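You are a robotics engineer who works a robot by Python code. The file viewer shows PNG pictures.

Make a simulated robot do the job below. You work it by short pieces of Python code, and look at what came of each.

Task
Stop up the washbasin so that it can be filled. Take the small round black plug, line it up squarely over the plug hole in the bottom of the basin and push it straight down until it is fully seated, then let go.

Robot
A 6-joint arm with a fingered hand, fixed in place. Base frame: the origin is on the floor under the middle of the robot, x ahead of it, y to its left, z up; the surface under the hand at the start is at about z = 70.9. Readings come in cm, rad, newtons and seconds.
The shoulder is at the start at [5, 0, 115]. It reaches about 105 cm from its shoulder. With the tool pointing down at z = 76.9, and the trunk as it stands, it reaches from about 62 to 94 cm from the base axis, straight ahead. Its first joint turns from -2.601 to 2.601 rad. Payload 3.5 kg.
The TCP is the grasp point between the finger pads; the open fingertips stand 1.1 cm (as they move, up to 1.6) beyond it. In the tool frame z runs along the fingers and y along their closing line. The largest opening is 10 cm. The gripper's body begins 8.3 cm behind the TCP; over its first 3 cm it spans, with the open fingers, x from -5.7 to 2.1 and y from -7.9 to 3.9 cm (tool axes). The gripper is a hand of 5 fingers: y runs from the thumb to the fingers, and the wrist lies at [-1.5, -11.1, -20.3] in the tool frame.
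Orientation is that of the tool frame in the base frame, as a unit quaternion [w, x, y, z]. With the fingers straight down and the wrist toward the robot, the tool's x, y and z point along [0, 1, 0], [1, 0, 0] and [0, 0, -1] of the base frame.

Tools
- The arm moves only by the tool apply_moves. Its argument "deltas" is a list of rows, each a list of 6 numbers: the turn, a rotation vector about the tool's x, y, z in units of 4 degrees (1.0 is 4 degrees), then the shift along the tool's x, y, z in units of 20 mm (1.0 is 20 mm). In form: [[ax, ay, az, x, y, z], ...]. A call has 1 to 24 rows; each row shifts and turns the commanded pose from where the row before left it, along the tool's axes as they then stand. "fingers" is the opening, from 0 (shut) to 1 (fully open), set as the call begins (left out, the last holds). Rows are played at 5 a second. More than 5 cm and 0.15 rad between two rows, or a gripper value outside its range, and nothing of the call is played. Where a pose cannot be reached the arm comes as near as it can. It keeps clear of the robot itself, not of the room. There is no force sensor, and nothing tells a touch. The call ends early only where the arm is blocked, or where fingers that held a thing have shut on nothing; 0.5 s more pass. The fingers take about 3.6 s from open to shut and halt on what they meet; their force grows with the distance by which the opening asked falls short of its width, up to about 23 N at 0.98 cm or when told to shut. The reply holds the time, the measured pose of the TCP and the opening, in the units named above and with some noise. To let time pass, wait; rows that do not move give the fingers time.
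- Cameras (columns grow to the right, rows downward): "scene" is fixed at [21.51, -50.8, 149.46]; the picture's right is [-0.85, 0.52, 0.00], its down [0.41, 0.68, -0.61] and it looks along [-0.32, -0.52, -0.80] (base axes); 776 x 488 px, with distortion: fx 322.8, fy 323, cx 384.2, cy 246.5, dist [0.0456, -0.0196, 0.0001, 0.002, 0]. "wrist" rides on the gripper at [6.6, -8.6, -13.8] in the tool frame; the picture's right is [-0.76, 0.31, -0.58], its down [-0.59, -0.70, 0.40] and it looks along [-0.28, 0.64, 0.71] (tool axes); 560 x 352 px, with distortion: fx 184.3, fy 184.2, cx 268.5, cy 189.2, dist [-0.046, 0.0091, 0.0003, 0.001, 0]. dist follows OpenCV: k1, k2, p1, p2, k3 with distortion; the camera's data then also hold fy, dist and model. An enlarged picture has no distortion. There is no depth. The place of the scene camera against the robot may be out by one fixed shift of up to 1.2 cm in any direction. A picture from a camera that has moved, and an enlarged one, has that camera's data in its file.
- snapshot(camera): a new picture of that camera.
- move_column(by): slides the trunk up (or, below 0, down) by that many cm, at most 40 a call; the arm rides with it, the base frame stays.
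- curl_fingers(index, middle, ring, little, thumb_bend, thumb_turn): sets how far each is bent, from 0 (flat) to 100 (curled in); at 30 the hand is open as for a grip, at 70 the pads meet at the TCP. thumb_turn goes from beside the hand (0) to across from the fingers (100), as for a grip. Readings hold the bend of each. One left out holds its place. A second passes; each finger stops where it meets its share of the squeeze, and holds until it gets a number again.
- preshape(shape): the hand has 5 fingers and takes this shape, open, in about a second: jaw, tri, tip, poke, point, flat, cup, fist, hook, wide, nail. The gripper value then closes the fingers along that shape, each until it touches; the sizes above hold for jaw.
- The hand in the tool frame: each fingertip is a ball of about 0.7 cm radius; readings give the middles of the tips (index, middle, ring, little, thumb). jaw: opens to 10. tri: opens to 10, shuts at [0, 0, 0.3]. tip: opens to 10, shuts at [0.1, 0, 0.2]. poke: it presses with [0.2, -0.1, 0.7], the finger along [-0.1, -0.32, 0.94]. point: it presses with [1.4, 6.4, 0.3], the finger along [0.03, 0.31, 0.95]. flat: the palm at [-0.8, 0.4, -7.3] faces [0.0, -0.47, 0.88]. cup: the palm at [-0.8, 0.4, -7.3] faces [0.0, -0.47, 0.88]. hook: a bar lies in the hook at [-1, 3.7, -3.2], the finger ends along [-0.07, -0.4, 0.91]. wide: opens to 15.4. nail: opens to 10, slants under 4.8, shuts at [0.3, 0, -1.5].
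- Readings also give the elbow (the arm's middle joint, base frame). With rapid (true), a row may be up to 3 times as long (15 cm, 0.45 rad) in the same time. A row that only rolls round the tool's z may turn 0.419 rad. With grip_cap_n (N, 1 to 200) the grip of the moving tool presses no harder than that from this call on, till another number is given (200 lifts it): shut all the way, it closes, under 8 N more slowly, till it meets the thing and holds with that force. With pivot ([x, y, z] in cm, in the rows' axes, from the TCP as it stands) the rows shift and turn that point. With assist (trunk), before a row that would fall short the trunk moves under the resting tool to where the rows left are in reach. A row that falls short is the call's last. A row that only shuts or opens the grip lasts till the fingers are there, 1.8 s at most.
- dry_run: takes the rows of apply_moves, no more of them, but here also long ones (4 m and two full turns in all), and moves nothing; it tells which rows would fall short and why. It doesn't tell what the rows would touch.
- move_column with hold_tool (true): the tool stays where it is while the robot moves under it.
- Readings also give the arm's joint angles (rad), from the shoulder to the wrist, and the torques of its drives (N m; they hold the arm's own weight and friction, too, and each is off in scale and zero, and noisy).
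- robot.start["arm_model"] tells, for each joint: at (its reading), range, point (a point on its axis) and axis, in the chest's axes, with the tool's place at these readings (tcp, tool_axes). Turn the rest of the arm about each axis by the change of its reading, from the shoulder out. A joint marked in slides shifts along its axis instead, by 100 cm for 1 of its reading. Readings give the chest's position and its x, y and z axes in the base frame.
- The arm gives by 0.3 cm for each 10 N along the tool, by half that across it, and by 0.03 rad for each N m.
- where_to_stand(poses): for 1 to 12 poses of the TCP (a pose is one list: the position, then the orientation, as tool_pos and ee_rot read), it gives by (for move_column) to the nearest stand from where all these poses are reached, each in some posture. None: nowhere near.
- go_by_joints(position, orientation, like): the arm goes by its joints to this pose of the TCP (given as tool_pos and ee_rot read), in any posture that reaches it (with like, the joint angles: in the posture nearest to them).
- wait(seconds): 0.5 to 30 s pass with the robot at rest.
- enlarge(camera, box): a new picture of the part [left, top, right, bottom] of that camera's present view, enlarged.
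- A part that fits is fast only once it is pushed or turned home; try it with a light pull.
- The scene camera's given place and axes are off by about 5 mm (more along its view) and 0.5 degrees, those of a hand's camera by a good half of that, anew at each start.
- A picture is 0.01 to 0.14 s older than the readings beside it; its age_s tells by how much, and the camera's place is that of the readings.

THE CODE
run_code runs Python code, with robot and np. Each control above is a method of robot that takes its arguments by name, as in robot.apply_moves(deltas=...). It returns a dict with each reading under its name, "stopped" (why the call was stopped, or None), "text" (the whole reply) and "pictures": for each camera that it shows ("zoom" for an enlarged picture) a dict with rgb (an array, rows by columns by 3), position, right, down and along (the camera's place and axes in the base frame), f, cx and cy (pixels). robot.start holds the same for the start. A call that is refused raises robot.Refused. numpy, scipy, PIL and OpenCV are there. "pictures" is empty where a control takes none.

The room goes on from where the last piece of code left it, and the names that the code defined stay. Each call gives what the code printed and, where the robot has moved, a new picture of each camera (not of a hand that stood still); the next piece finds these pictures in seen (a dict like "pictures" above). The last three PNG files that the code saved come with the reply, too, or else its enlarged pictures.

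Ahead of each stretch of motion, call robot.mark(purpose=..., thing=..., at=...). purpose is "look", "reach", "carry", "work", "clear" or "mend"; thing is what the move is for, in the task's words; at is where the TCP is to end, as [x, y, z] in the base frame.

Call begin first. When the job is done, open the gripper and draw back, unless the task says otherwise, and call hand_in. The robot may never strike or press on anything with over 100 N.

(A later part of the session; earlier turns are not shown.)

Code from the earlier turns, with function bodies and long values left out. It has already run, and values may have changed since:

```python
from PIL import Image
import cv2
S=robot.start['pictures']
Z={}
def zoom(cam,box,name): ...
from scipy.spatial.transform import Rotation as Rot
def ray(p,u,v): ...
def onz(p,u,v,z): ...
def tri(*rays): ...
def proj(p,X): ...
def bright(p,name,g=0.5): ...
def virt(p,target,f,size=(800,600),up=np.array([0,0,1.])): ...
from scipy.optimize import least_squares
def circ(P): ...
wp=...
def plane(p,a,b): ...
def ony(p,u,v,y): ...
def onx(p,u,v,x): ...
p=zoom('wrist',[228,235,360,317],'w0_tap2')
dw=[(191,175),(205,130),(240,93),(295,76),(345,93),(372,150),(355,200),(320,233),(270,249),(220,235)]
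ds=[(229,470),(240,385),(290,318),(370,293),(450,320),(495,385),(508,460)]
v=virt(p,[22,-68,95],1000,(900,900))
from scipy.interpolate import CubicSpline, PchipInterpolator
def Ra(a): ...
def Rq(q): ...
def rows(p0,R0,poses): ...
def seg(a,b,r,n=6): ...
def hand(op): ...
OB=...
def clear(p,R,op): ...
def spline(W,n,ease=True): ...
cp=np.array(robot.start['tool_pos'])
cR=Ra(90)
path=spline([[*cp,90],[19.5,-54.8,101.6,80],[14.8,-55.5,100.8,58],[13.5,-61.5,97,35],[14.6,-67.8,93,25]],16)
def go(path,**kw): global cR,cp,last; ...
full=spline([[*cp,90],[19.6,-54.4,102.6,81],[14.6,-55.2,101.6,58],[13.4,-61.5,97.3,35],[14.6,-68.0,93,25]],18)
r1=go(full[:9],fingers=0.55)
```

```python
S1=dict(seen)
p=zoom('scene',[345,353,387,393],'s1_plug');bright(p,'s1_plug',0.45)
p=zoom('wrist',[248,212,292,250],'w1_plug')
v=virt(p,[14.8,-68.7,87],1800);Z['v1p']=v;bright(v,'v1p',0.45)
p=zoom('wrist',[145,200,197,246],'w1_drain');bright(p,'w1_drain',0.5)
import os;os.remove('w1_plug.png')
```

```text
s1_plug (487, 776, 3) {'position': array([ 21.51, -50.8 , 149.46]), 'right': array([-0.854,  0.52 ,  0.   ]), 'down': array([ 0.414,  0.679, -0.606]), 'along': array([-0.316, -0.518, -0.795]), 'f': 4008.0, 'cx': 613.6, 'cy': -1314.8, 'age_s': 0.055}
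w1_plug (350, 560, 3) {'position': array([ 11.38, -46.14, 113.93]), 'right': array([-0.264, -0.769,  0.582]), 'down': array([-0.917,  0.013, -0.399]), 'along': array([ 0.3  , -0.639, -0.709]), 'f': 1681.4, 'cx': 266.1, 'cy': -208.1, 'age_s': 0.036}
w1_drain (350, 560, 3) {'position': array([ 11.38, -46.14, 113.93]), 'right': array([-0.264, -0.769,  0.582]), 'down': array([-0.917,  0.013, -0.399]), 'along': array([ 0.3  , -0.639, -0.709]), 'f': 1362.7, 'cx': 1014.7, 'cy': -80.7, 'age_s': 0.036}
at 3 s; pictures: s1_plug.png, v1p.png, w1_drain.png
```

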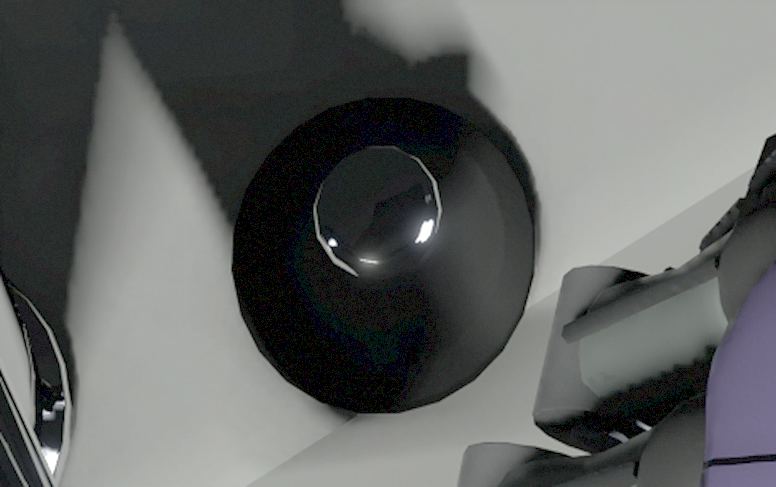

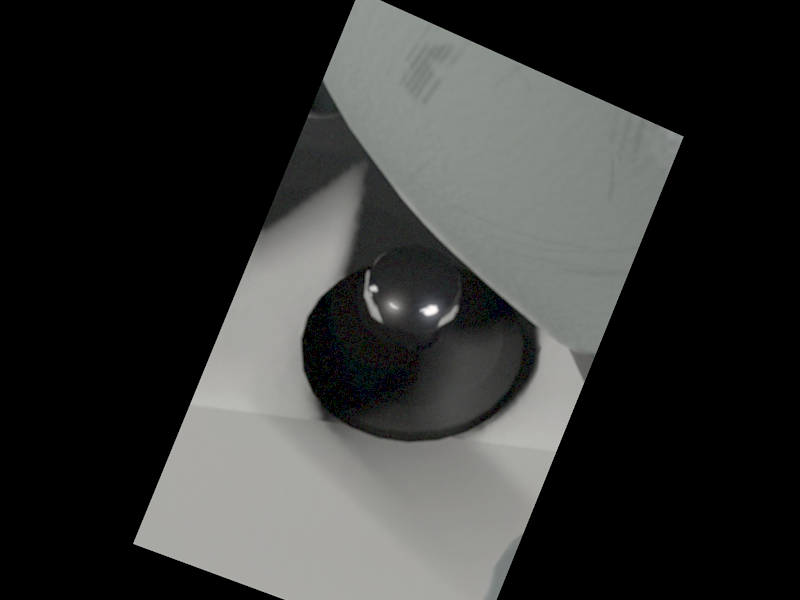

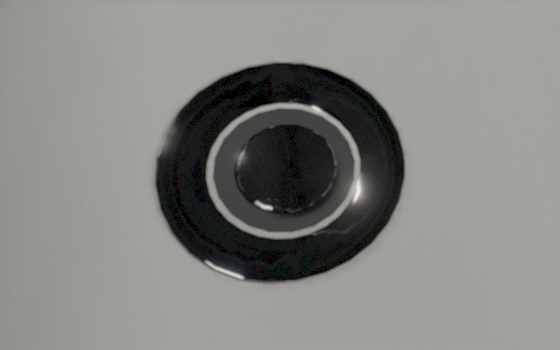

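```python
p=zoom('scene',[345,450,400,488],'s1_drain');bright(p,'s1_drain',0.5)
p=zoom('scene',[315,365,425,455],'s1_hand');bright(p,'s1_hand',0.6)
p=zoom('wrist',[222,155,330,290],'w1_hand');bright(p,'w1_hand',0.6)
print('knob',tri(ray(Z['s1_plug'],378,211),ray(Z['v1p'],413,291),ray(Z['v0'],386,280)))
print('knob w only',tri(ray(Z['v1p'],413,291),ray(Z['v0'],386,280)))
print('drain w only',tri(ray(Z['w0_drain'],284,162),ray(Z['w1_drain'],284,170)))
s1r=[(232,268),(240,210),(268,155),(320,113),(385,96),(445,107),(500,150),(528,205),(534,250),(522,315),(480,375),(430,404),(375,413),(310,397),(258,348)]
v1r=[(302,348),(310,313),(333,286),(357,269),(311,385),(335,414),(372,434),(410,441),(450,436),(485,418),(512,385),(523,348),(517,318)]
for z in (85,85.5,86,86.5,87):
    print(z,circ([onz(Z['s1_plug'],*q,z) for q in s1r]),circ([onz(Z['v0'],*q,z) for q in wp]),circ([onz(Z['v1p'],*q,z) for q in v1r]))
```

```text
s1_drain (487, 776, 3) {'position': array([ 21.51, -50.8 , 149.46]), 'right': array([-0.854,  0.52 ,  0.   ]), 'down': array([ 0.414,  0.679, -0.606]), 'along': array([-0.316, -0.518, -0.795]), 'f': 4317.1, 'cx': 545.2, 'cy': -2679.8, 'age_s': 0.055}
s1_hand (487, 776, 3) {'position': array([ 21.51, -50.8 , 149.46]), 'right': array([-0.854,  0.52 ,  0.   ]), 'down': array([ 0.414,  0.679, -0.606]), 'along': array([-0.316, -0.518, -0.795]), 'f': 1796.4, 'cx': 466.9, 'cy': -654.6, 'age_s': 0.055}
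w1_hand (350, 560, 3) {'position': array([ 11.38, -46.14, 113.93]), 'right': array([-0.264, -0.769,  0.582]), 'down': array([-0.917,  0.013, -0.399]), 'along': array([ 0.3  , -0.639, -0.709]), 'f': 470.9, 'cx': 260.6, 'cy': 87.9, 'age_s': 0.036}
knob (array([ 14.711, -68.43 ,  87.564]), [np.float64(0.320521950789635), np.float64(0.2043080638580024), np.float64(0.1296299331597935)])
knob w only (array([ 14.607, -68.892,  87.063]), [np.float64(0.038328682473332654), np.float64(0.03832868247334315)])
drain w only (array([ 21.733, -54.643,  72.337]), [np.float64(0.013401505551687249), np.float64(0.013401505551696473)])
85 [ 14.964 -68.431   2.378   0.018] [ 14.621 -69.063   2.319   0.019] [ 14.626 -69.166   2.33    0.05 ]
85.5 [ 15.014 -68.294   2.359   0.018] [ 14.606 -68.755   2.279   0.018] [ 14.57  -68.768   2.29    0.049]
86 [ 15.065 -68.158   2.341   0.018] [ 14.59  -68.447   2.239   0.018] [ 14.514 -68.371   2.25    0.048]
86.5 [ 15.116 -68.021   2.322   0.018] [ 14.575 -68.14    2.199   0.018] [ 14.458 -67.973   2.209   0.047]
87 [ 15.167 -67.884   2.304   0.017] [ 14.56  -67.832   2.159   0.017] [ 14.402 -67.575   2.169   0.046]
at 3 s; pictures: s1_drain.png, s1_hand.png, w1_hand.png
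```

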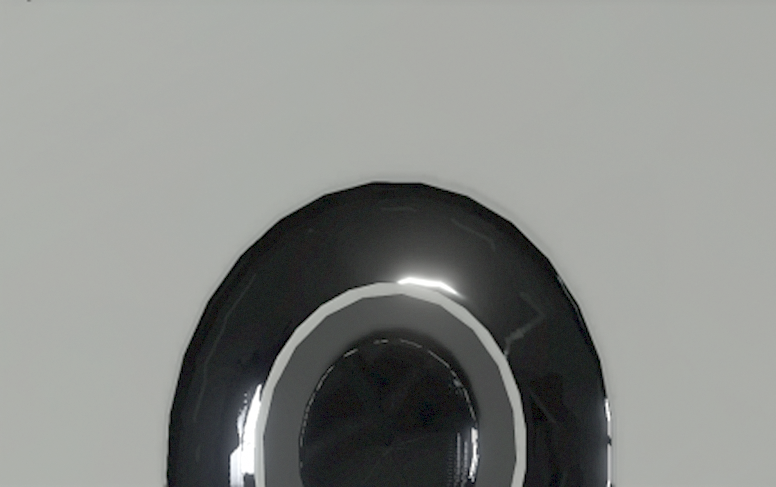

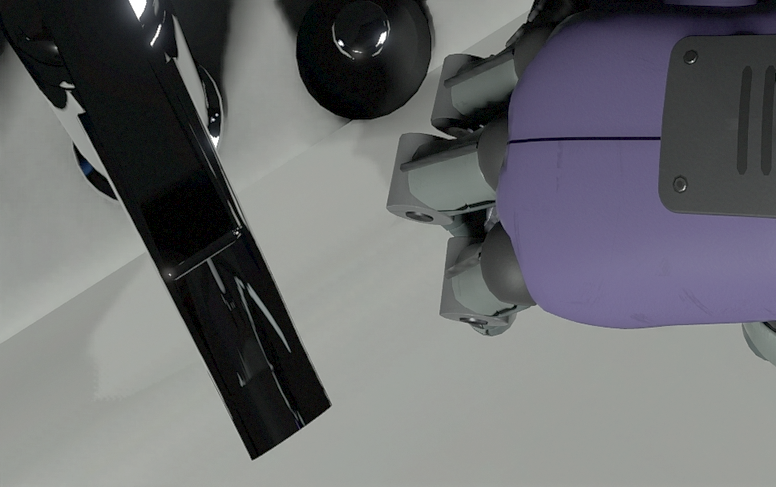

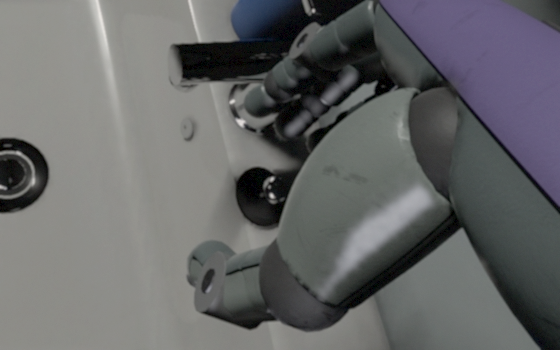

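```python
print('spout tip',onz(Z['s1_hand'],252,460,91.5),onz(Z['s1_hand'],331,406,91.5),'lever tip',onz(Z['s1_hand'],170,280,100.2),onz(Z['s1_hand'],242,237,100.2))
path=spline([[*cp,49.09],[13.4,-61.5,97.3,35],[14.4,-66.8,94.0,26.5],[14.88,-68.6,91.5,25]],9)
for i,w in enumerate(path): print(i,w,clear(w[:3],Ra(w[3]),4.5)[:2])
r2=go(path,fingers=0.40)
p=zoom('wrist',[205,195,285,255],'w2_plug');bright(p,'w2_plug',0.5)
v=virt(p,[14.65,-68.7,87],1300);Z['v2p']=v;bright(v,'v2p',0.45)
```

```text
spout tip [ 23.655 -58.651  91.5  ] [ 21.177 -58.651  91.5  ] lever tip [ 23.322 -61.909 100.2  ] [ 21.363 -61.849 100.2  ]
0 [ 13.454 -57.551  99.88   46.53 ] [(4.0, 'fing', 'lever'), (5.4, 'palm', 'cab')]
1 [ 13.371 -58.726  99.042  42.684] [(4.1, 'fing', 'lever'), (5.3, 'palm', 'cab')]
2 [ 13.338 -60.243  98.038  38.178] [(3.9, 'fing', 'lever'), (5.0, 'palm', 'cab')]
3 [ 13.456 -62.05   97.006  33.788] [(3.7, 'fing', 'lever'), (4.3, 'palm', 'cab')]
4 [ 13.765 -64.008  95.994  30.184] [(3.6, 'fing', 'lever'), (3.6, 'fing', 'tap')]
5 [ 14.153 -65.799  94.877  27.639] [(2.5, 'fing', 'tap'), (3.0, 'palm', 'cab')]
6 [ 14.492 -67.158  93.599  26.148] [(1.9, 'fing', 'tap'), (2.7, 'palm', 'cab')]
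7 [ 14.732 -68.057  92.359  25.394] [(1.7, 'fing', 'tap'), (2.7, 'palm', 'cab')]
8 [ 14.88 -68.6   91.5   25.  ] [(1.7, 'fing', 'tap'), (2.7, 'fing', 'lever')]
t: 5.2
tool_pos: [14.85, -68.51, 91.56]
ee_rot: [0.0, 0.976, 0.218, -0.001]
opening: 3.99
shape: jaw
bend: [54.0, 54.0, 54.0, 55.0, 54.0, 100.0]
fingertips: [[0.58, 2.68, 0.43], [-1.15, 2.61, 0.4], [-2.72, 2.73, 0.09], [-4.18, 2.93, -1.21], [-0.02, -2.78, 0.25]]
joint angles: [1.504, 1.518, 0.0, 0.112, 0.274, -0.925, -0.471]
joint torques: [0.32, 15.26, 0.34, -0.96, 0.5, 1.06, 0.01]
elbow: [8.18, -48.93, 112.42]
joints allow a turn about the tool's z of: [2.618, -1.92]
trunk travel left (down, up): [-64.5, 6.5]
chest position: [-0.08, -0.08, 114.92]
chest axes: [[1.0, 0.0, 0.0005], [0.0, 1.0, 0.0008], [-0.0005, -0.0008, 1.0]]
cmd [ 14.88 -68.6   91.5 ] stopped None
w2_plug (350, 560, 3) {'position': array([ 17.19, -58.04, 105.09]), 'right': array([-0.554, -0.6  ,  0.577]), 'down': array([-0.832,  0.387, -0.396]), 'along': array([ 0.015, -0.7  , -0.714]), 'f': 1061.1, 'cx': 417.2, 'cy': -33.3, 'age_s': 0.04}
at 5 s; pictures: scene, wrist, w2_plug.png, v2p.png
```

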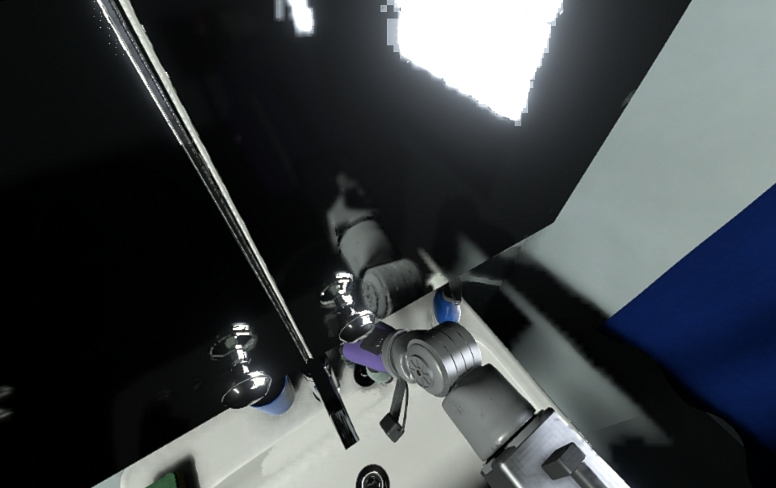

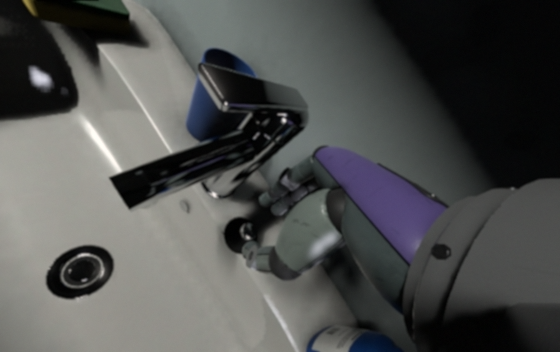

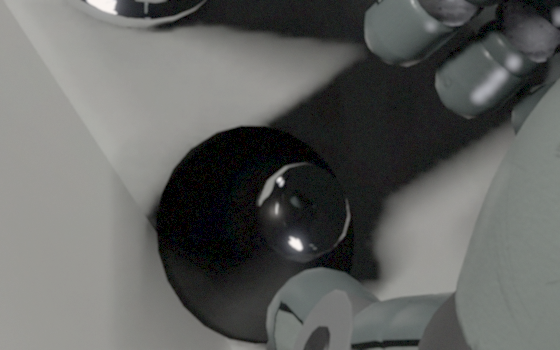

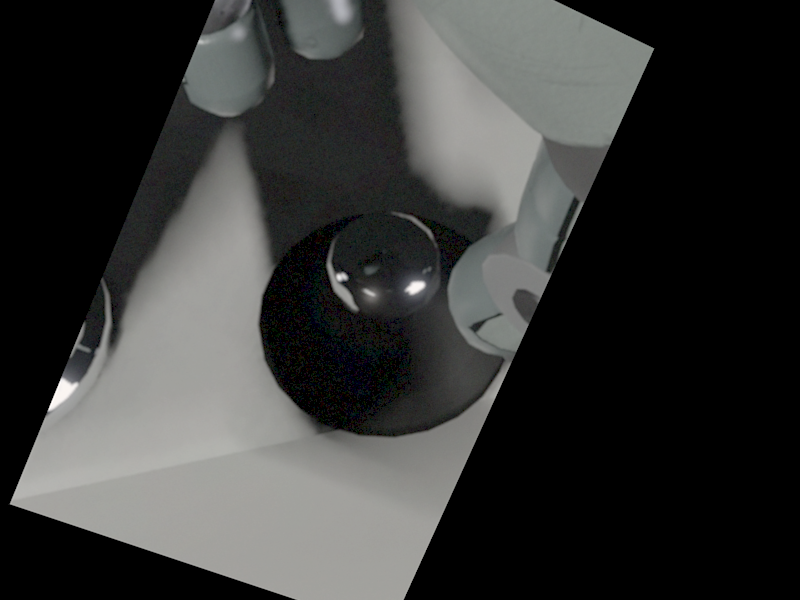

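```python
S2=dict(seen)
def tips(r): return np.array(r['tool_pos'])+np.array(r['fingertips'])@Rq(r['ee_rot']).T
def sph(p,c,rad,n=40):
    a=c-p['position'];a/=np.linalg.norm(a);u=np.cross(a,[0,0,1]);u/=np.linalg.norm(u);w=np.cross(a,u)
    t=np.linspace(0,2*np.pi,n);return c+rad*(np.cos(t)[:,None]*u+np.sin(t)[:,None]*w)
def ring(c,rad,n=60):
    t=np.linspace(0,2*np.pi,n);return np.array(c)+rad*np.c_[np.cos(t),np.sin(t),0*t]
def over(p,curves,name,g=0.5):
    im=(255*(p['rgb']/255.)**g).astype(np.uint8).copy()
    for C,col in curves:
        for u,v in proj(p,C): cv2.circle(im,(int(round(u)),int(round(v))),1,col,-1)
    Image.fromarray(im).save(name+'.png')
p=zoom('wrist',[38,236,122,306],'w2_drain');bright(p,'w2_drain',0.5)
p=zoom('wrist',[215,180,305,282],'w2_tips');os.remove('w2_tips.png')
v=virt(p,[14.85,-68.5,90.5],1500,(900,900));Z['v2t']=v
over(v,[(sph(v,t,0.7),(255,0,0)) for t in tips(r2)[[0,1,2,4]]],'v2t')
p=zoom('scene',[335,335,425,450],'s2_hand');over(p,[(sph(p,t,0.7),(255,0,0)) for t in tips(r2)[[0,4]]]+[([v['position']],(0,255,0))],'s2_hand')
print('knob w',tri(ray(Z['v2p'],384,265),ray(Z['v1p'],413,291),ray(Z['v0'],386,280)))
print('knob all',tri(ray(Z['s1_plug'],378,211),ray(Z['v2p'],384,265),ray(Z['v1p'],413,291),ray(Z['v0'],386,280)))
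```

```text
w2_drain (350, 560, 3) {'position': array([ 17.19, -58.04, 105.09]), 'right': array([-0.554, -0.6  ,  0.577]), 'down': array([-0.832,  0.387, -0.396]), 'along': array([ 0.015, -0.7  , -0.714]), 'f': 849.9, 'cx': 1194.8, 'cy': -222.6, 'age_s': 0.04}
w2_tips (350, 560, 3) {'position': array([ 17.19, -58.04, 105.09]), 'right': array([-0.554, -0.6  ,  0.577]), 'down': array([-0.832,  0.387, -0.396]), 'along': array([ 0.015, -0.7  , -0.714]), 'f': 622.9, 'cx': 309.5, 'cy': 31.2, 'age_s': 0.04}
s2_hand (487, 776, 3) {'position': array([ 21.51, -50.8 , 149.46]), 'right': array([-0.854,  0.52 ,  0.   ]), 'down': array([ 0.414,  0.679, -0.606]), 'along': array([-0.316, -0.518, -0.795]), 'f': 1401.0, 'cx': 406.3, 'cy': -382.3, 'age_s': 0.025}
knob w (array([ 14.67 , -69.74 ,  86.101]), [np.float64(0.20896554556080482), np.float64(0.020465436407005225), np.float64(0.19963780235652892)])
knob all (array([ 14.751, -68.54 ,  87.648]), [np.float64(0.3703295340148434), np.float64(0.4154304140906809), np.float64(0.2557627938688322), np.float64(0.1360194267714311)])
at 5 s; pictures: w2_drain.png, v2t.png, s2_hand.png
```

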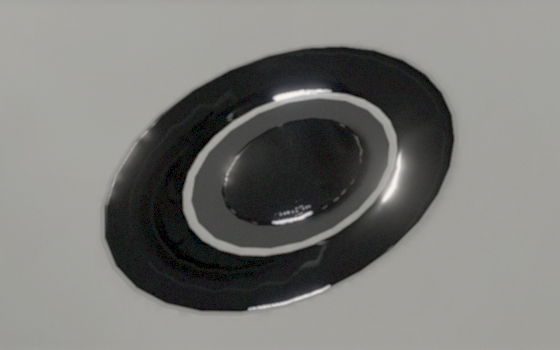

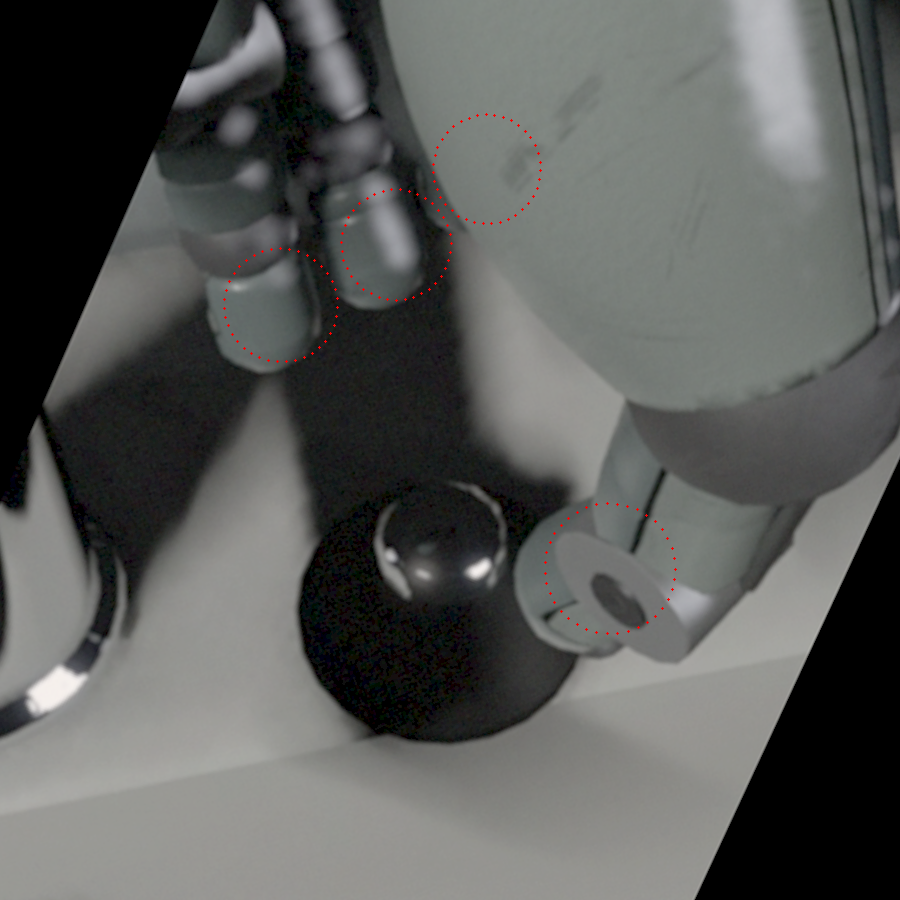

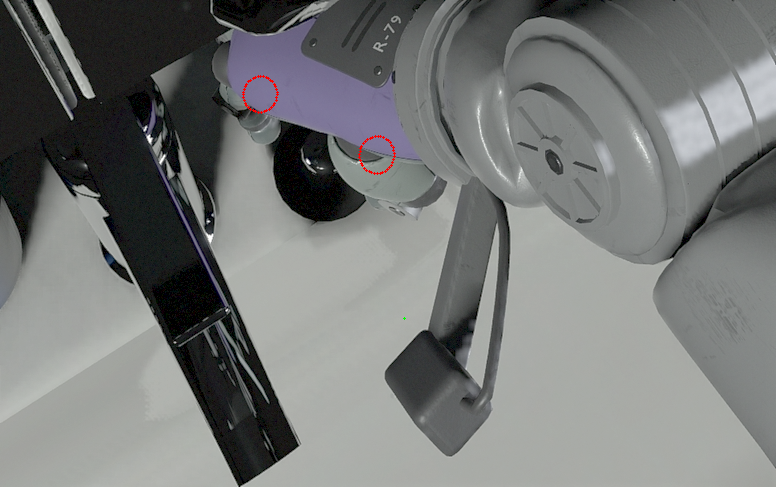

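```python
from scipy.ndimage import map_coordinates, gaussian_filter
def edge_pts(p,init,mode,n=48,w=8,g=0.5):
    e=cv2.fitEllipse(np.array(init,np.float32));(cx,cy),(A,B),th=e;th=np.radians(th)
    G=gaussian_filter((p['rgb'].mean(2)/255.)**g,0.8);out=[]
    for t in np.linspace(0,2*np.pi,n,endpoint=False):
        d=np.array([[np.cos(th),-np.sin(th)],[np.sin(th),np.cos(th)]])@[A/2*np.cos(t),B/2*np.sin(t)];L=np.linalg.norm(d);u=d/L
        s=np.arange(-w,w,0.2);P=np.array([cx,cy])+(L+s)[:,None]*u
        if P.min()<2 or P[:,0].max()>G.shape[1]-3 or P[:,1].max()>G.shape[0]-3: continue
        val=map_coordinates(G,[P[:,1],P[:,0]],order=3)
        sc=val if mode=='ridge' else np.gradient(val)
        i=sc.argmax()
        if 2<i<len(s)-3: out.append(P[i])
    return np.array(out)
obs_ring={}
obs_ring['dout']={'w0_drain':edge_pts(Z['w0_drain'],dw,'e'),
 'w1_drain':edge_pts(Z['w1_drain'],[(156,175),(190,98),(285,62),(370,95),(405,170),(365,250),(275,281),(190,250)],'e'),
 'w2_drain':edge_pts(Z['w2_drain'],[(104,220),(150,128),(240,67),(335,47),(425,78),(454,140),(420,222),(330,287),(230,311),(135,285)],'e'),
 's1_drain':np.array([(168,470),(182,360),(240,260),(310,202),(395,182),(480,202),(560,275),(600,365),(611,460)],float)}
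obs_ring['din']={'w0_drain':edge_pts(Z['w0_drain'],[(229,170),(245,130),(290,110),(325,121),(339,152),(322,195),(278,214),(243,202)],'ridge',w=5),
 'w1_drain':edge_pts(Z['w1_drain'],[(210,172),(232,123),(285,105),(338,124),(358,170),(335,217),(280,236),(230,217)],'ridge',w=5),
 'w2_drain':edge_pts(Z['w2_drain'],[(187,200),(210,147),(260,110),(320,97),(375,113),(394,150),(372,205),(320,240),(260,252),(205,235)],'ridge',w=6),
 's1_drain':np.array([(259,465),(267,390),(300,332),(345,298),(390,288),(440,298),(490,343),(515,400),(520,465)],float)}
v2r=[(260,320),(266,285),(285,255),(320,225),(440,222),(470,243),(267,360),(290,396),(335,428),(385,436),(430,428),(475,398),(500,360)]
obs_ring['rim']={'s1_plug':np.array(s1r,float),'v0':np.array(wp[:6]+wp[8:],float),'v1p':np.array(v1r,float),'v2p':np.array(v2r,float)}
obs_pt={'knob':{'s1_plug':(378,211),'v0':(386,280),'v1p':(413,291),'v2p':(384,265)},
        'sp1':{'s1_hand':(252,460),'w0_tap':(177,60)},'sp2':{'s1_hand':(331,406),'w0_tap':(157,100)},
        'sh':{'s0_plug':(125,53),'v0':(288,75),'v1p':(364,162)}}
RD={'0':robot.start,'1':r1,'2':r2}
def corr(name,x,p=None,r=None):
    p=dict(Z[name]) if p is None else dict(p)
    if name[0]=='s': dR=Rot.from_rotvec(x[3:6]).as_matrix();dt=x[0:3]
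    else:
        k=name[1];r=RD[k] if r is None else r
        R=Rq(r['ee_rot']);dR=Rot.from_rotvec(R@x[9:12]).as_matrix();dt=R@x[6:9]
        if k in '012':
            j=12+6*int(k);dt=dt+x[j:j+3];dR=Rot.from_rotvec(x[j+3:j+6]).as_matrix()@dR
    p['position']=p['position']+dt
    for a in ('right','down','along'): p[a]=dR@p[a]
    return p
T2=tips(r2)
known=[('v2t',T2[0],(263,316),0.06),('v2t',T2[1],(377,256),0.06),('v2t',T2[4],(586,578),0.1),('s2_hand',T2[0],(264,127),0.12)]
sig=np.r_[[0.7]*3,[0.006]*3,[0.2]*3,[0.004]*3,([0.04]*3+[0.0015]*3)*3]
def unpack(x):
    y=x[30:];return dict(dout=np.r_[y[0:2],y[2],y[3]],din=np.r_[y[0:2],y[4],y[5]],rim=np.r_[y[6:8],y[8],y[9]],knob=np.r_[y[6:8],y[10]],sp1=y[11:14],sp2=y[14:17],sh=y[17:20])
def resid(x):
    U=unpack(x);out=[x[:30]/sig]
    for k,O in obs_ring.items():
        for n,P in O.items():
            p=corr(n,x);Q=np.array([onz(p,*q,U[k][2]) for q in P]);out.append((np.linalg.norm(Q[:,:2]-U[k][:2],axis=1)-U[k][3])/0.03*min(1,np.sqrt(12/len(P))))
    for k,O in obs_pt.items():
        for n,q in O.items():
            o,d=ray(corr(n,x),*q);out.append(np.cross(U[k]-o,d)/(0.03 if k=='knob' else 0.12))
    for n,X,q,s in known:
        o,d=ray(corr(n,x),*q);out.append(np.cross(X-o,d)/s)
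    return np.concatenate(out)
x0=np.r_[np.zeros(30),22,-54.7,71,3.2,71,1.9,14.6,-69,85.3,2.3,87,23.6,-60,91.5,21,-60,91.5,16.7,-74,85]
sol=least_squares(resid,x0,loss='soft_l1');X=sol.x
sd=np.sqrt(np.diag(np.linalg.inv(sol.jac.T@sol.jac)))
print(sol.cost,X[:12],X[12:30]);print(unpack(X));print(unpack(sd))
```

```text
62.52980445433613 [-0.466 -1.217 -0.376 -0.003  0.001 -0.002 -0.105 -0.181 -0.362  0.004
 -0.003  0.   ] [-0.004 -0.008 -0.003 -0.    -0.    -0.001 -0.004 -0.013  0.013 -0.
  0.    -0.     0.012  0.015 -0.002  0.001  0.     0.001]
{'dout': array([ 21.902, -55.143,  70.369,   3.254]), 'din': array([ 21.902, -55.143,  70.307,   1.949]), 'rim': array([ 14.347, -69.952,  84.337,   2.4  ]), 'knob': array([ 14.347, -69.952,  86.187]), 'sp1': array([ 23.006, -59.95 ,  92.629]), 'sp2': array([ 20.643, -59.823,  92.86 ]), 'sh': array([ 16.307, -75.569,  84.054])}
{'dout': array([0.086, 0.094, 0.24 , 0.019]), 'din': array([0.086, 0.094, 0.24 , 0.012]), 'rim': array([0.045, 0.114, 0.191, 0.017]), 'knob': array([0.045, 0.114, 0.182]), 'sp1': array([0.165, 0.191, 0.499]), 'sp2': array([0.132, 0.172, 0.488]), 'sh': array([0.089, 0.258, 0.364])}
at 5 s; pictures: none, as the robot has not moved
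```

```python
def report(x):
    U=unpack(x)
    for k,O in obs_ring.items():
        for n,P in O.items():
            p=corr(n,x);print(k,n,len(P),circ([onz(p,*q,U[k][2]) for q in P]))
    for k,O in obs_pt.items():
        for n,q in O.items():
            o,d=ray(corr(n,x),*q);print(k,n,round(np.linalg.norm(np.cross(U[k]-o,d)),3))
    for n,Xk,q,s in known: print(n,proj(corr(n,x),Xk),q)
report(X);U=unpack(X)
p=zoom('scene',[340,350,392,392],'s2_plug');pc=corr('s2_plug',X)
over(pc,[(sph(pc,t,0.7),(255,0,0)) for t in T2[[0,4]]]+[(sph(pc,U['knob'],1.0),(0,255,0)),(ring(U['rim'][:3],U['rim'][3]),(0,255,0))],'s2_plug')
ims=[]
for n in ('v0','v1p','v2p'):
    pc=corr(n,X);over(pc,[(sph(pc,U['knob'],1.0),(0,255,0)),(ring(U['rim'][:3],U['rim'][3]),(0,255,0))],'tmp',0.4);ims.append(np.array(Image.open('tmp.png'))[150:520,200:600])
Image.fromarray(np.hstack(ims)).save('tmp.png')
```

```text
dout w0_drain 48 [ 21.905 -55.136   3.237   0.018]
dout w1_drain 48 [ 21.901 -55.139   3.259   0.021]
dout w2_drain 48 [ 21.902 -55.129   3.256   0.021]
dout s1_drain 9 [ 21.904 -55.131   3.275   0.012]
din w0_drain 48 [ 21.886 -55.158   1.965   0.047]
din w1_drain 48 [ 21.896 -55.159   1.957   0.033]
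din w2_drain 41 [ 21.902 -55.161   1.952   0.023]
din s1_drain 9 [ 21.907 -55.143   1.942   0.008]
rim s1_plug 15 [ 14.354 -69.948   2.392   0.019]
rim v0 11 [ 14.327 -69.958   2.417   0.02 ]
rim v1p 13 [ 14.354 -69.956   2.411   0.05 ]
rim v2p 13 [ 14.347 -69.962   2.392   0.046]
knob s1_plug 0.051
knob v0 0.033
knob v1p 0.01
knob v2p 0.002
sp1 s1_hand 0.102
sp1 w0_tap 0.097
sp2 s1_hand 0.0
sp2 w0_tap 0.0
sh s0_plug 0.038
sh v0 0.045
sh v1p 0.034
v2t [[263.655 314.997]] (263, 316)
v2t [[377.306 255.596]] (377, 256)
v2t [[582.702 575.471]] (586, 578)
s2_hand [[262.995 127.827]] (264, 127)
s2_plug (487, 776, 3) {'position': array([ 21.51, -50.8 , 149.46]), 'right': array([-0.854,  0.52 ,  0.   ]), 'down': array([ 0.414,  0.679, -0.606]), 'along': array([-0.316, -0.518, -0.795]), 'f': 3813.1, 'cx': 602.7, 'cy': -1215.8, 'age_s': 0.025}
at 5 s; pictures: s2_plug.png, tmp.png
```

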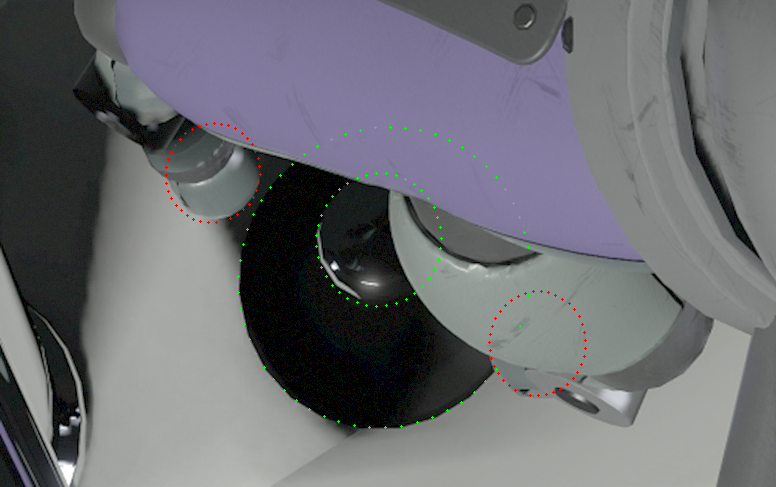

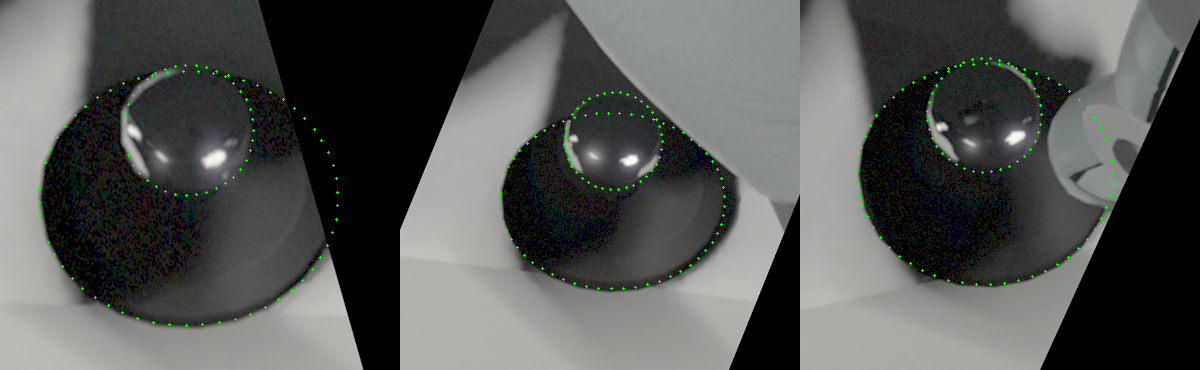

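```python
K=U['knob'].copy();G=K+0.25*Ra(25)[:,0]+[0,0,0.25];print(G)
robot.mark(purpose='reach',thing='small round black plug',at=[float(a) for a in G])
path=[[14.8,-68.95,91.1,25],[14.68,-69.45,90.3,25],[14.6,-69.78,89.3,25],[G[0],G[1],88.2,25],[G[0],G[1],87.2,25],[G[0],G[1],86.65,25],[*G,25]]
r3=go(path)
T3=tips(r3)
p=zoom('wrist',[228,190,300,268],'w3_tips');os.remove('w3_tips.png');pc=corr('w3_tips',X,r=r3)
v=virt(pc,K,1900,(800,800));Z['c3t']=v
over(v,[(sph(v,t,0.7),(255,0,0)) for t in T3[[0,1,4]]]+[(sph(v,U['knob'],1.0),(0,255,0)),(ring(U['rim'][:3],U['rim'][3]),(0,255,0))],'v3t',0.42)
p=zoom('scene',[340,350,392,392],'s3_plug');pc=corr('s3_plug',X)
over(pc,[(sph(pc,t,0.7),(255,0,0)) for t in T3[[0,4]]]+[(sph(pc,U['knob'],1.0),(0,255,0)),(ring(U['rim'][:3],U['rim'][3]),(0,255,0))],'s3_plug')
```

```text
[ 14.574 -69.846  86.437]
t: 6.9
tool_pos: [14.53, -69.87, 86.52]
ee_rot: [0.0, 0.976, 0.218, -0.001]
opening: 3.99
shape: jaw
bend: [54.0, 54.0, 54.0, 57.0, 54.0, 100.0]
fingertips: [[0.58, 2.68, 0.43], [-1.15, 2.61, 0.4], [-2.72, 2.73, 0.09], [-4.22, 2.74, -1.19], [-0.02, -2.78, 0.25]]
joint angles: [1.511, 1.438, 0.0, 0.129, 0.298, -0.85, -0.508]
joint torques: [0.2, 15.5, 0.72, -2.23, 0.48, 1.02, 0.01]
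elbow: [8.02, -50.74, 108.31]
joints allow a turn about the tool's z of: [2.793, -2.094]
trunk travel left (down, up): [-64.5, 6.5]
chest position: [-0.08, -0.08, 114.92]
chest axes: [[1.0, 0.0, 0.0005], [0.0, 1.0, 0.0009], [-0.0005, -0.0009, 1.0]]
cmd [ 14.574 -69.846  86.437] stopped None
w3_tips (350, 560, 3) {'position': array([ 16.99, -59.33, 100.16]), 'right': array([-0.553, -0.6  ,  0.578]), 'down': array([-0.833,  0.387, -0.396]), 'along': array([ 0.014, -0.7  , -0.714]), 'f': 818.3, 'cx': 300.4, 'cy': -3.8, 'age_s': 0.035}
s3_plug (487, 776, 3) {'position': array([ 21.51, -50.8 , 149.46]), 'right': array([-0.854,  0.52 ,  0.   ]), 'down': array([ 0.414,  0.679, -0.606]), 'along': array([-0.316, -0.518, -0.795]), 'f': 3813.1, 'cx': 602.7, 'cy': -1215.8, 'age_s': 0.054}
at 7 s; pictures: scene, wrist, v3t.png, s3_plug.png
```

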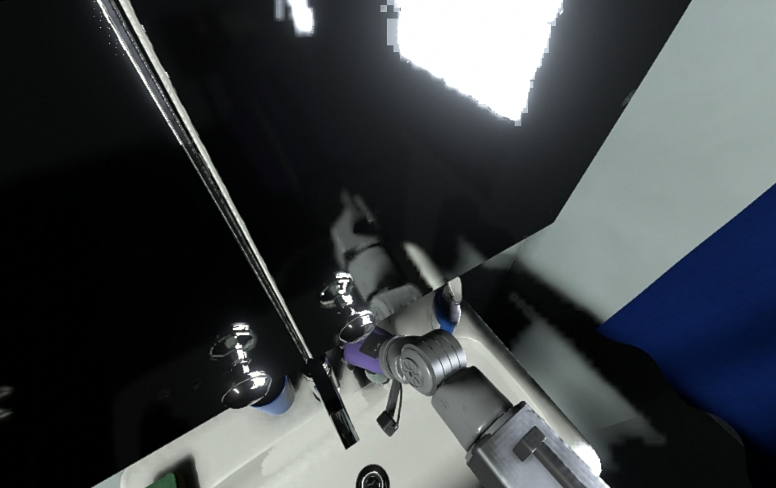

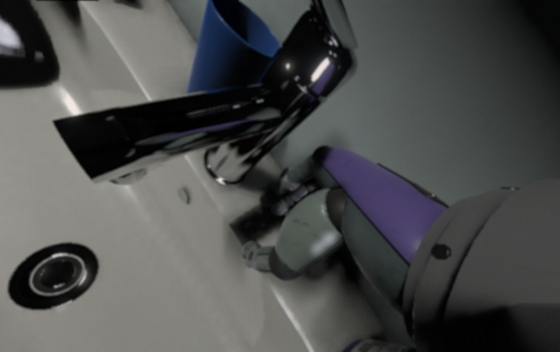

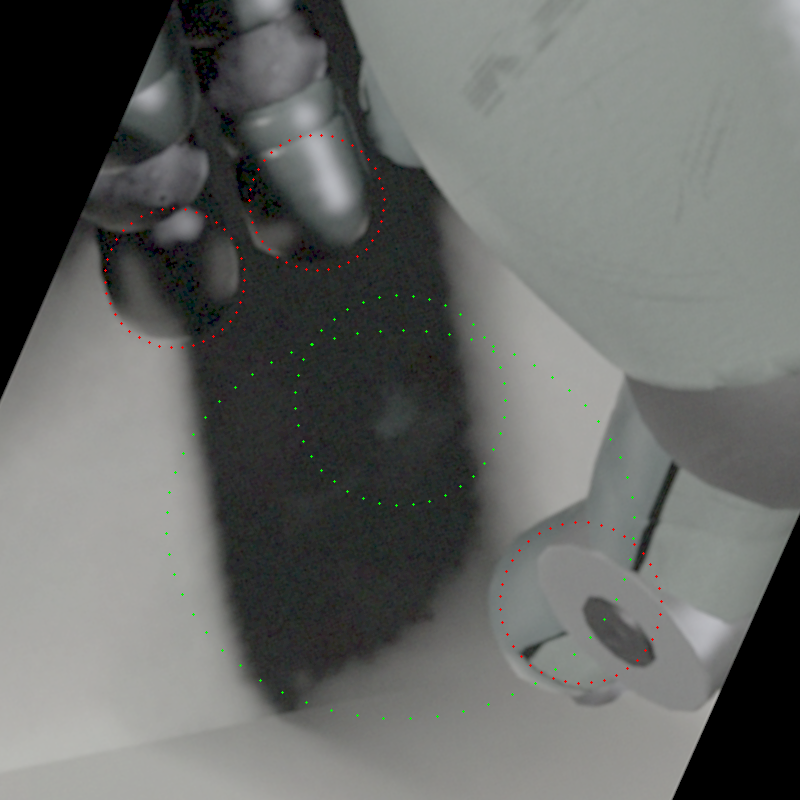

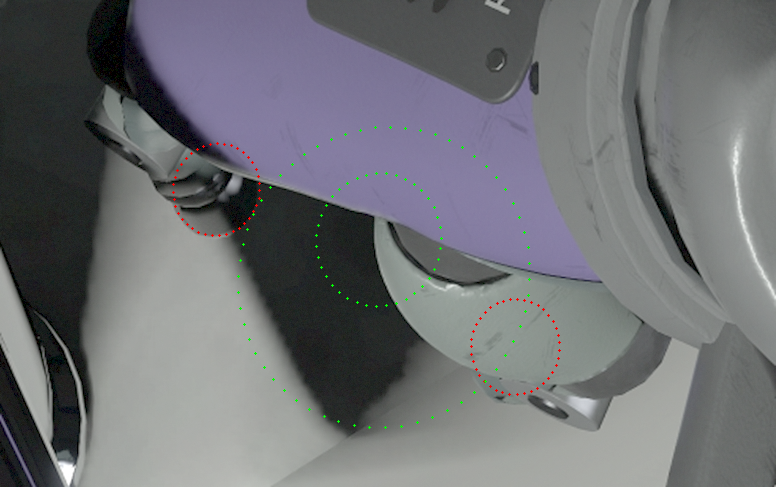

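```python
S3=dict(seen)
p=zoom('scene',[330,270,640,488],'s3_a');bright(p,'s3_a',0.6)
p=zoom('scene',[90,300,420,488],'s3_b');bright(p,'s3_b',0.6)
p=zoom('wrist',[130,150,450,352],'w3_a')
Image.fromarray((255*(p['rgb']/255.)**0.5).astype(np.uint8)).resize((1400,875),Image.LANCZOS).save('w3_a.png')
```

```text
s3_a (487, 776, 3) {'position': array([ 21.51, -50.8 , 149.46]), 'right': array([-0.854,  0.52 ,  0.   ]), 'down': array([ 0.414,  0.679, -0.606]), 'along': array([-0.316, -0.518, -0.795]), 'f': 735.7, 'cx': 165.2, 'cy': -52.4, 'age_s': 0.054}
s3_b (487, 776, 3) {'position': array([ 21.51, -50.8 , 149.46]), 'right': array([-0.854,  0.52 ,  0.   ]), 'down': array([ 0.414,  0.679, -0.606]), 'along': array([-0.316, -0.518, -0.795]), 'f': 772.0, 'cx': 690.4, 'cy': -96.3, 'age_s': 0.054}
w3_a (350, 560, 3) {'position': array([ 16.99, -59.33, 100.16]), 'right': array([-0.553, -0.6  ,  0.578]), 'down': array([-0.833,  0.387, -0.396]), 'along': array([ 0.014, -0.7  , -0.714]), 'f': 303.4, 'cx': 242.7, 'cy': 67.1, 'age_s': 0.035}
at 7 s; pictures: s3_a.png, s3_b.png, w3_a.png
```

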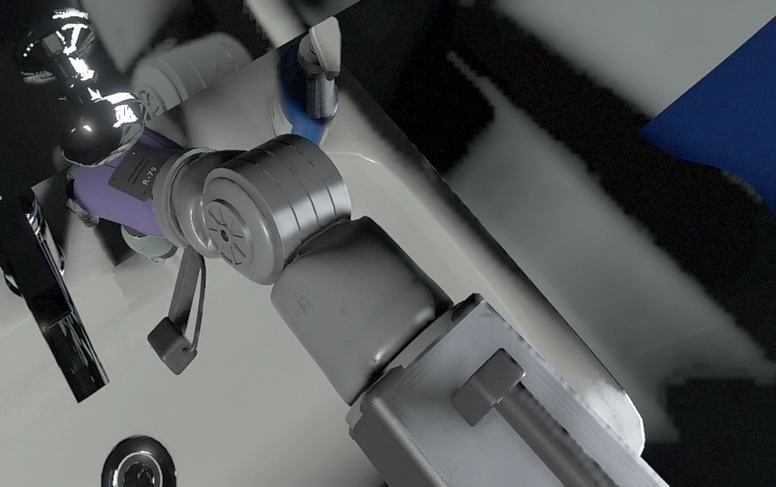

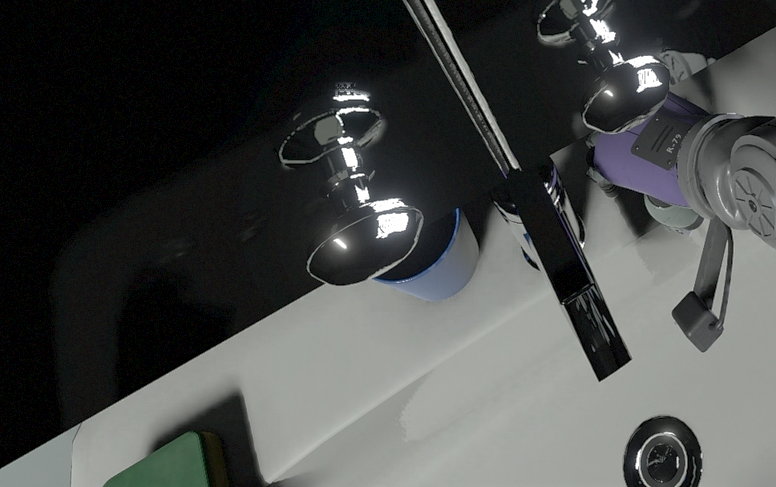

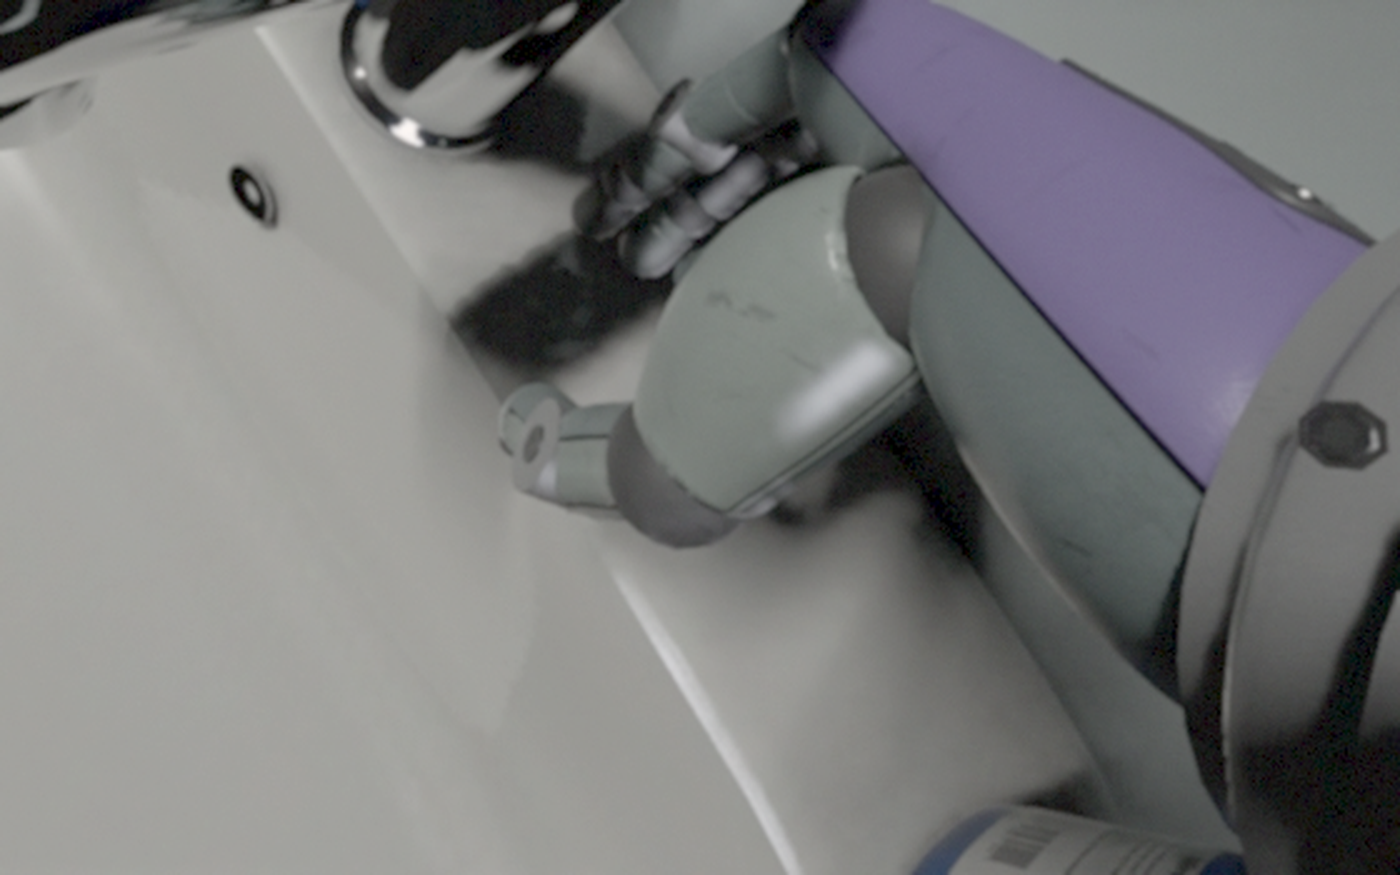

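```python
sw=robot.snapshot(camera='wrist');ss=robot.snapshot(camera='scene');print(sw['text'])
def top(p,z,xr=(-15,45),yr=(-82,-34),s=12):
    xs=np.arange(xr[1],xr[0],-1/s);ys=np.arange(yr[0],yr[1],1/s);XX,YY=np.meshgrid(xs,ys)
    P=np.c_[XX.ravel(),YY.ravel(),np.full(XX.size,z)];uv=proj(p,P).astype(np.float32)
    D=P-p['position'];uv[(D@p['along'])/np.linalg.norm(D,axis=1)<0.35]=-10;uv=uv.reshape(*XX.shape,2)
    im=cv2.remap(p['rgb'],uv[...,0],uv[...,1],cv2.INTER_CUBIC);im=(255*(im/255.)**0.6).astype(np.uint8)
    for x in range(int(np.ceil(xr[0]/5))*5,int(xr[1]),5):
        cv2.putText(im,str(x),(int((xr[1]-x)*s)-6,12),0,0.4,(255,255,0))
        for y in range(int(np.ceil(yr[0]/5))*5,int(yr[1]),5):
            cv2.circle(im,(int((xr[1]-x)*s),int((y-yr[0])*s)),1,(255,255,0),-1);cv2.putText(im,str(y),(0,int((y-yr[0])*s)+4),0,0.4,(255,255,0))
    return im
pw=corr('w3',X,p=sw['pictures']['wrist'],r=r3);ps=corr('s',X,p=ss['pictures']['scene'])
Image.fromarray(np.vstack([np.hstack([top(pw,84),top(ps,84)]),np.hstack([top(pw,72),top(ps,72)])])).save('top.png')
p=zoom('wrist',[265,230,365,310],'w3_b');bright(p,'w3_b',0.5)
p=zoom('scene',[330,290,450,390],'s3_c');bright(p,'s3_c',0.5)
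```

```text
taken
w3_b (350, 560, 3) {'position': array([ 16.99, -59.33, 100.16]), 'right': array([-0.553, -0.6  ,  0.578]), 'down': array([-0.833,  0.387, -0.396]), 'along': array([ 0.014, -0.7  , -0.714]), 'f': 774.2, 'cx': 79.3, 'cy': -172.0, 'age_s': 0.035}
s3_c (487, 776, 3) {'position': array([ 21.51, -50.8 , 149.46]), 'right': array([-0.854,  0.52 ,  0.   ]), 'down': array([ 0.414,  0.679, -0.606]), 'along': array([-0.316, -0.518, -0.795]), 'f': 1590.9, 'cx': 360.0, 'cy': -213.7, 'age_s': 0.054}
at 7 s; pictures: top.png, w3_b.png, s3_c.png
```

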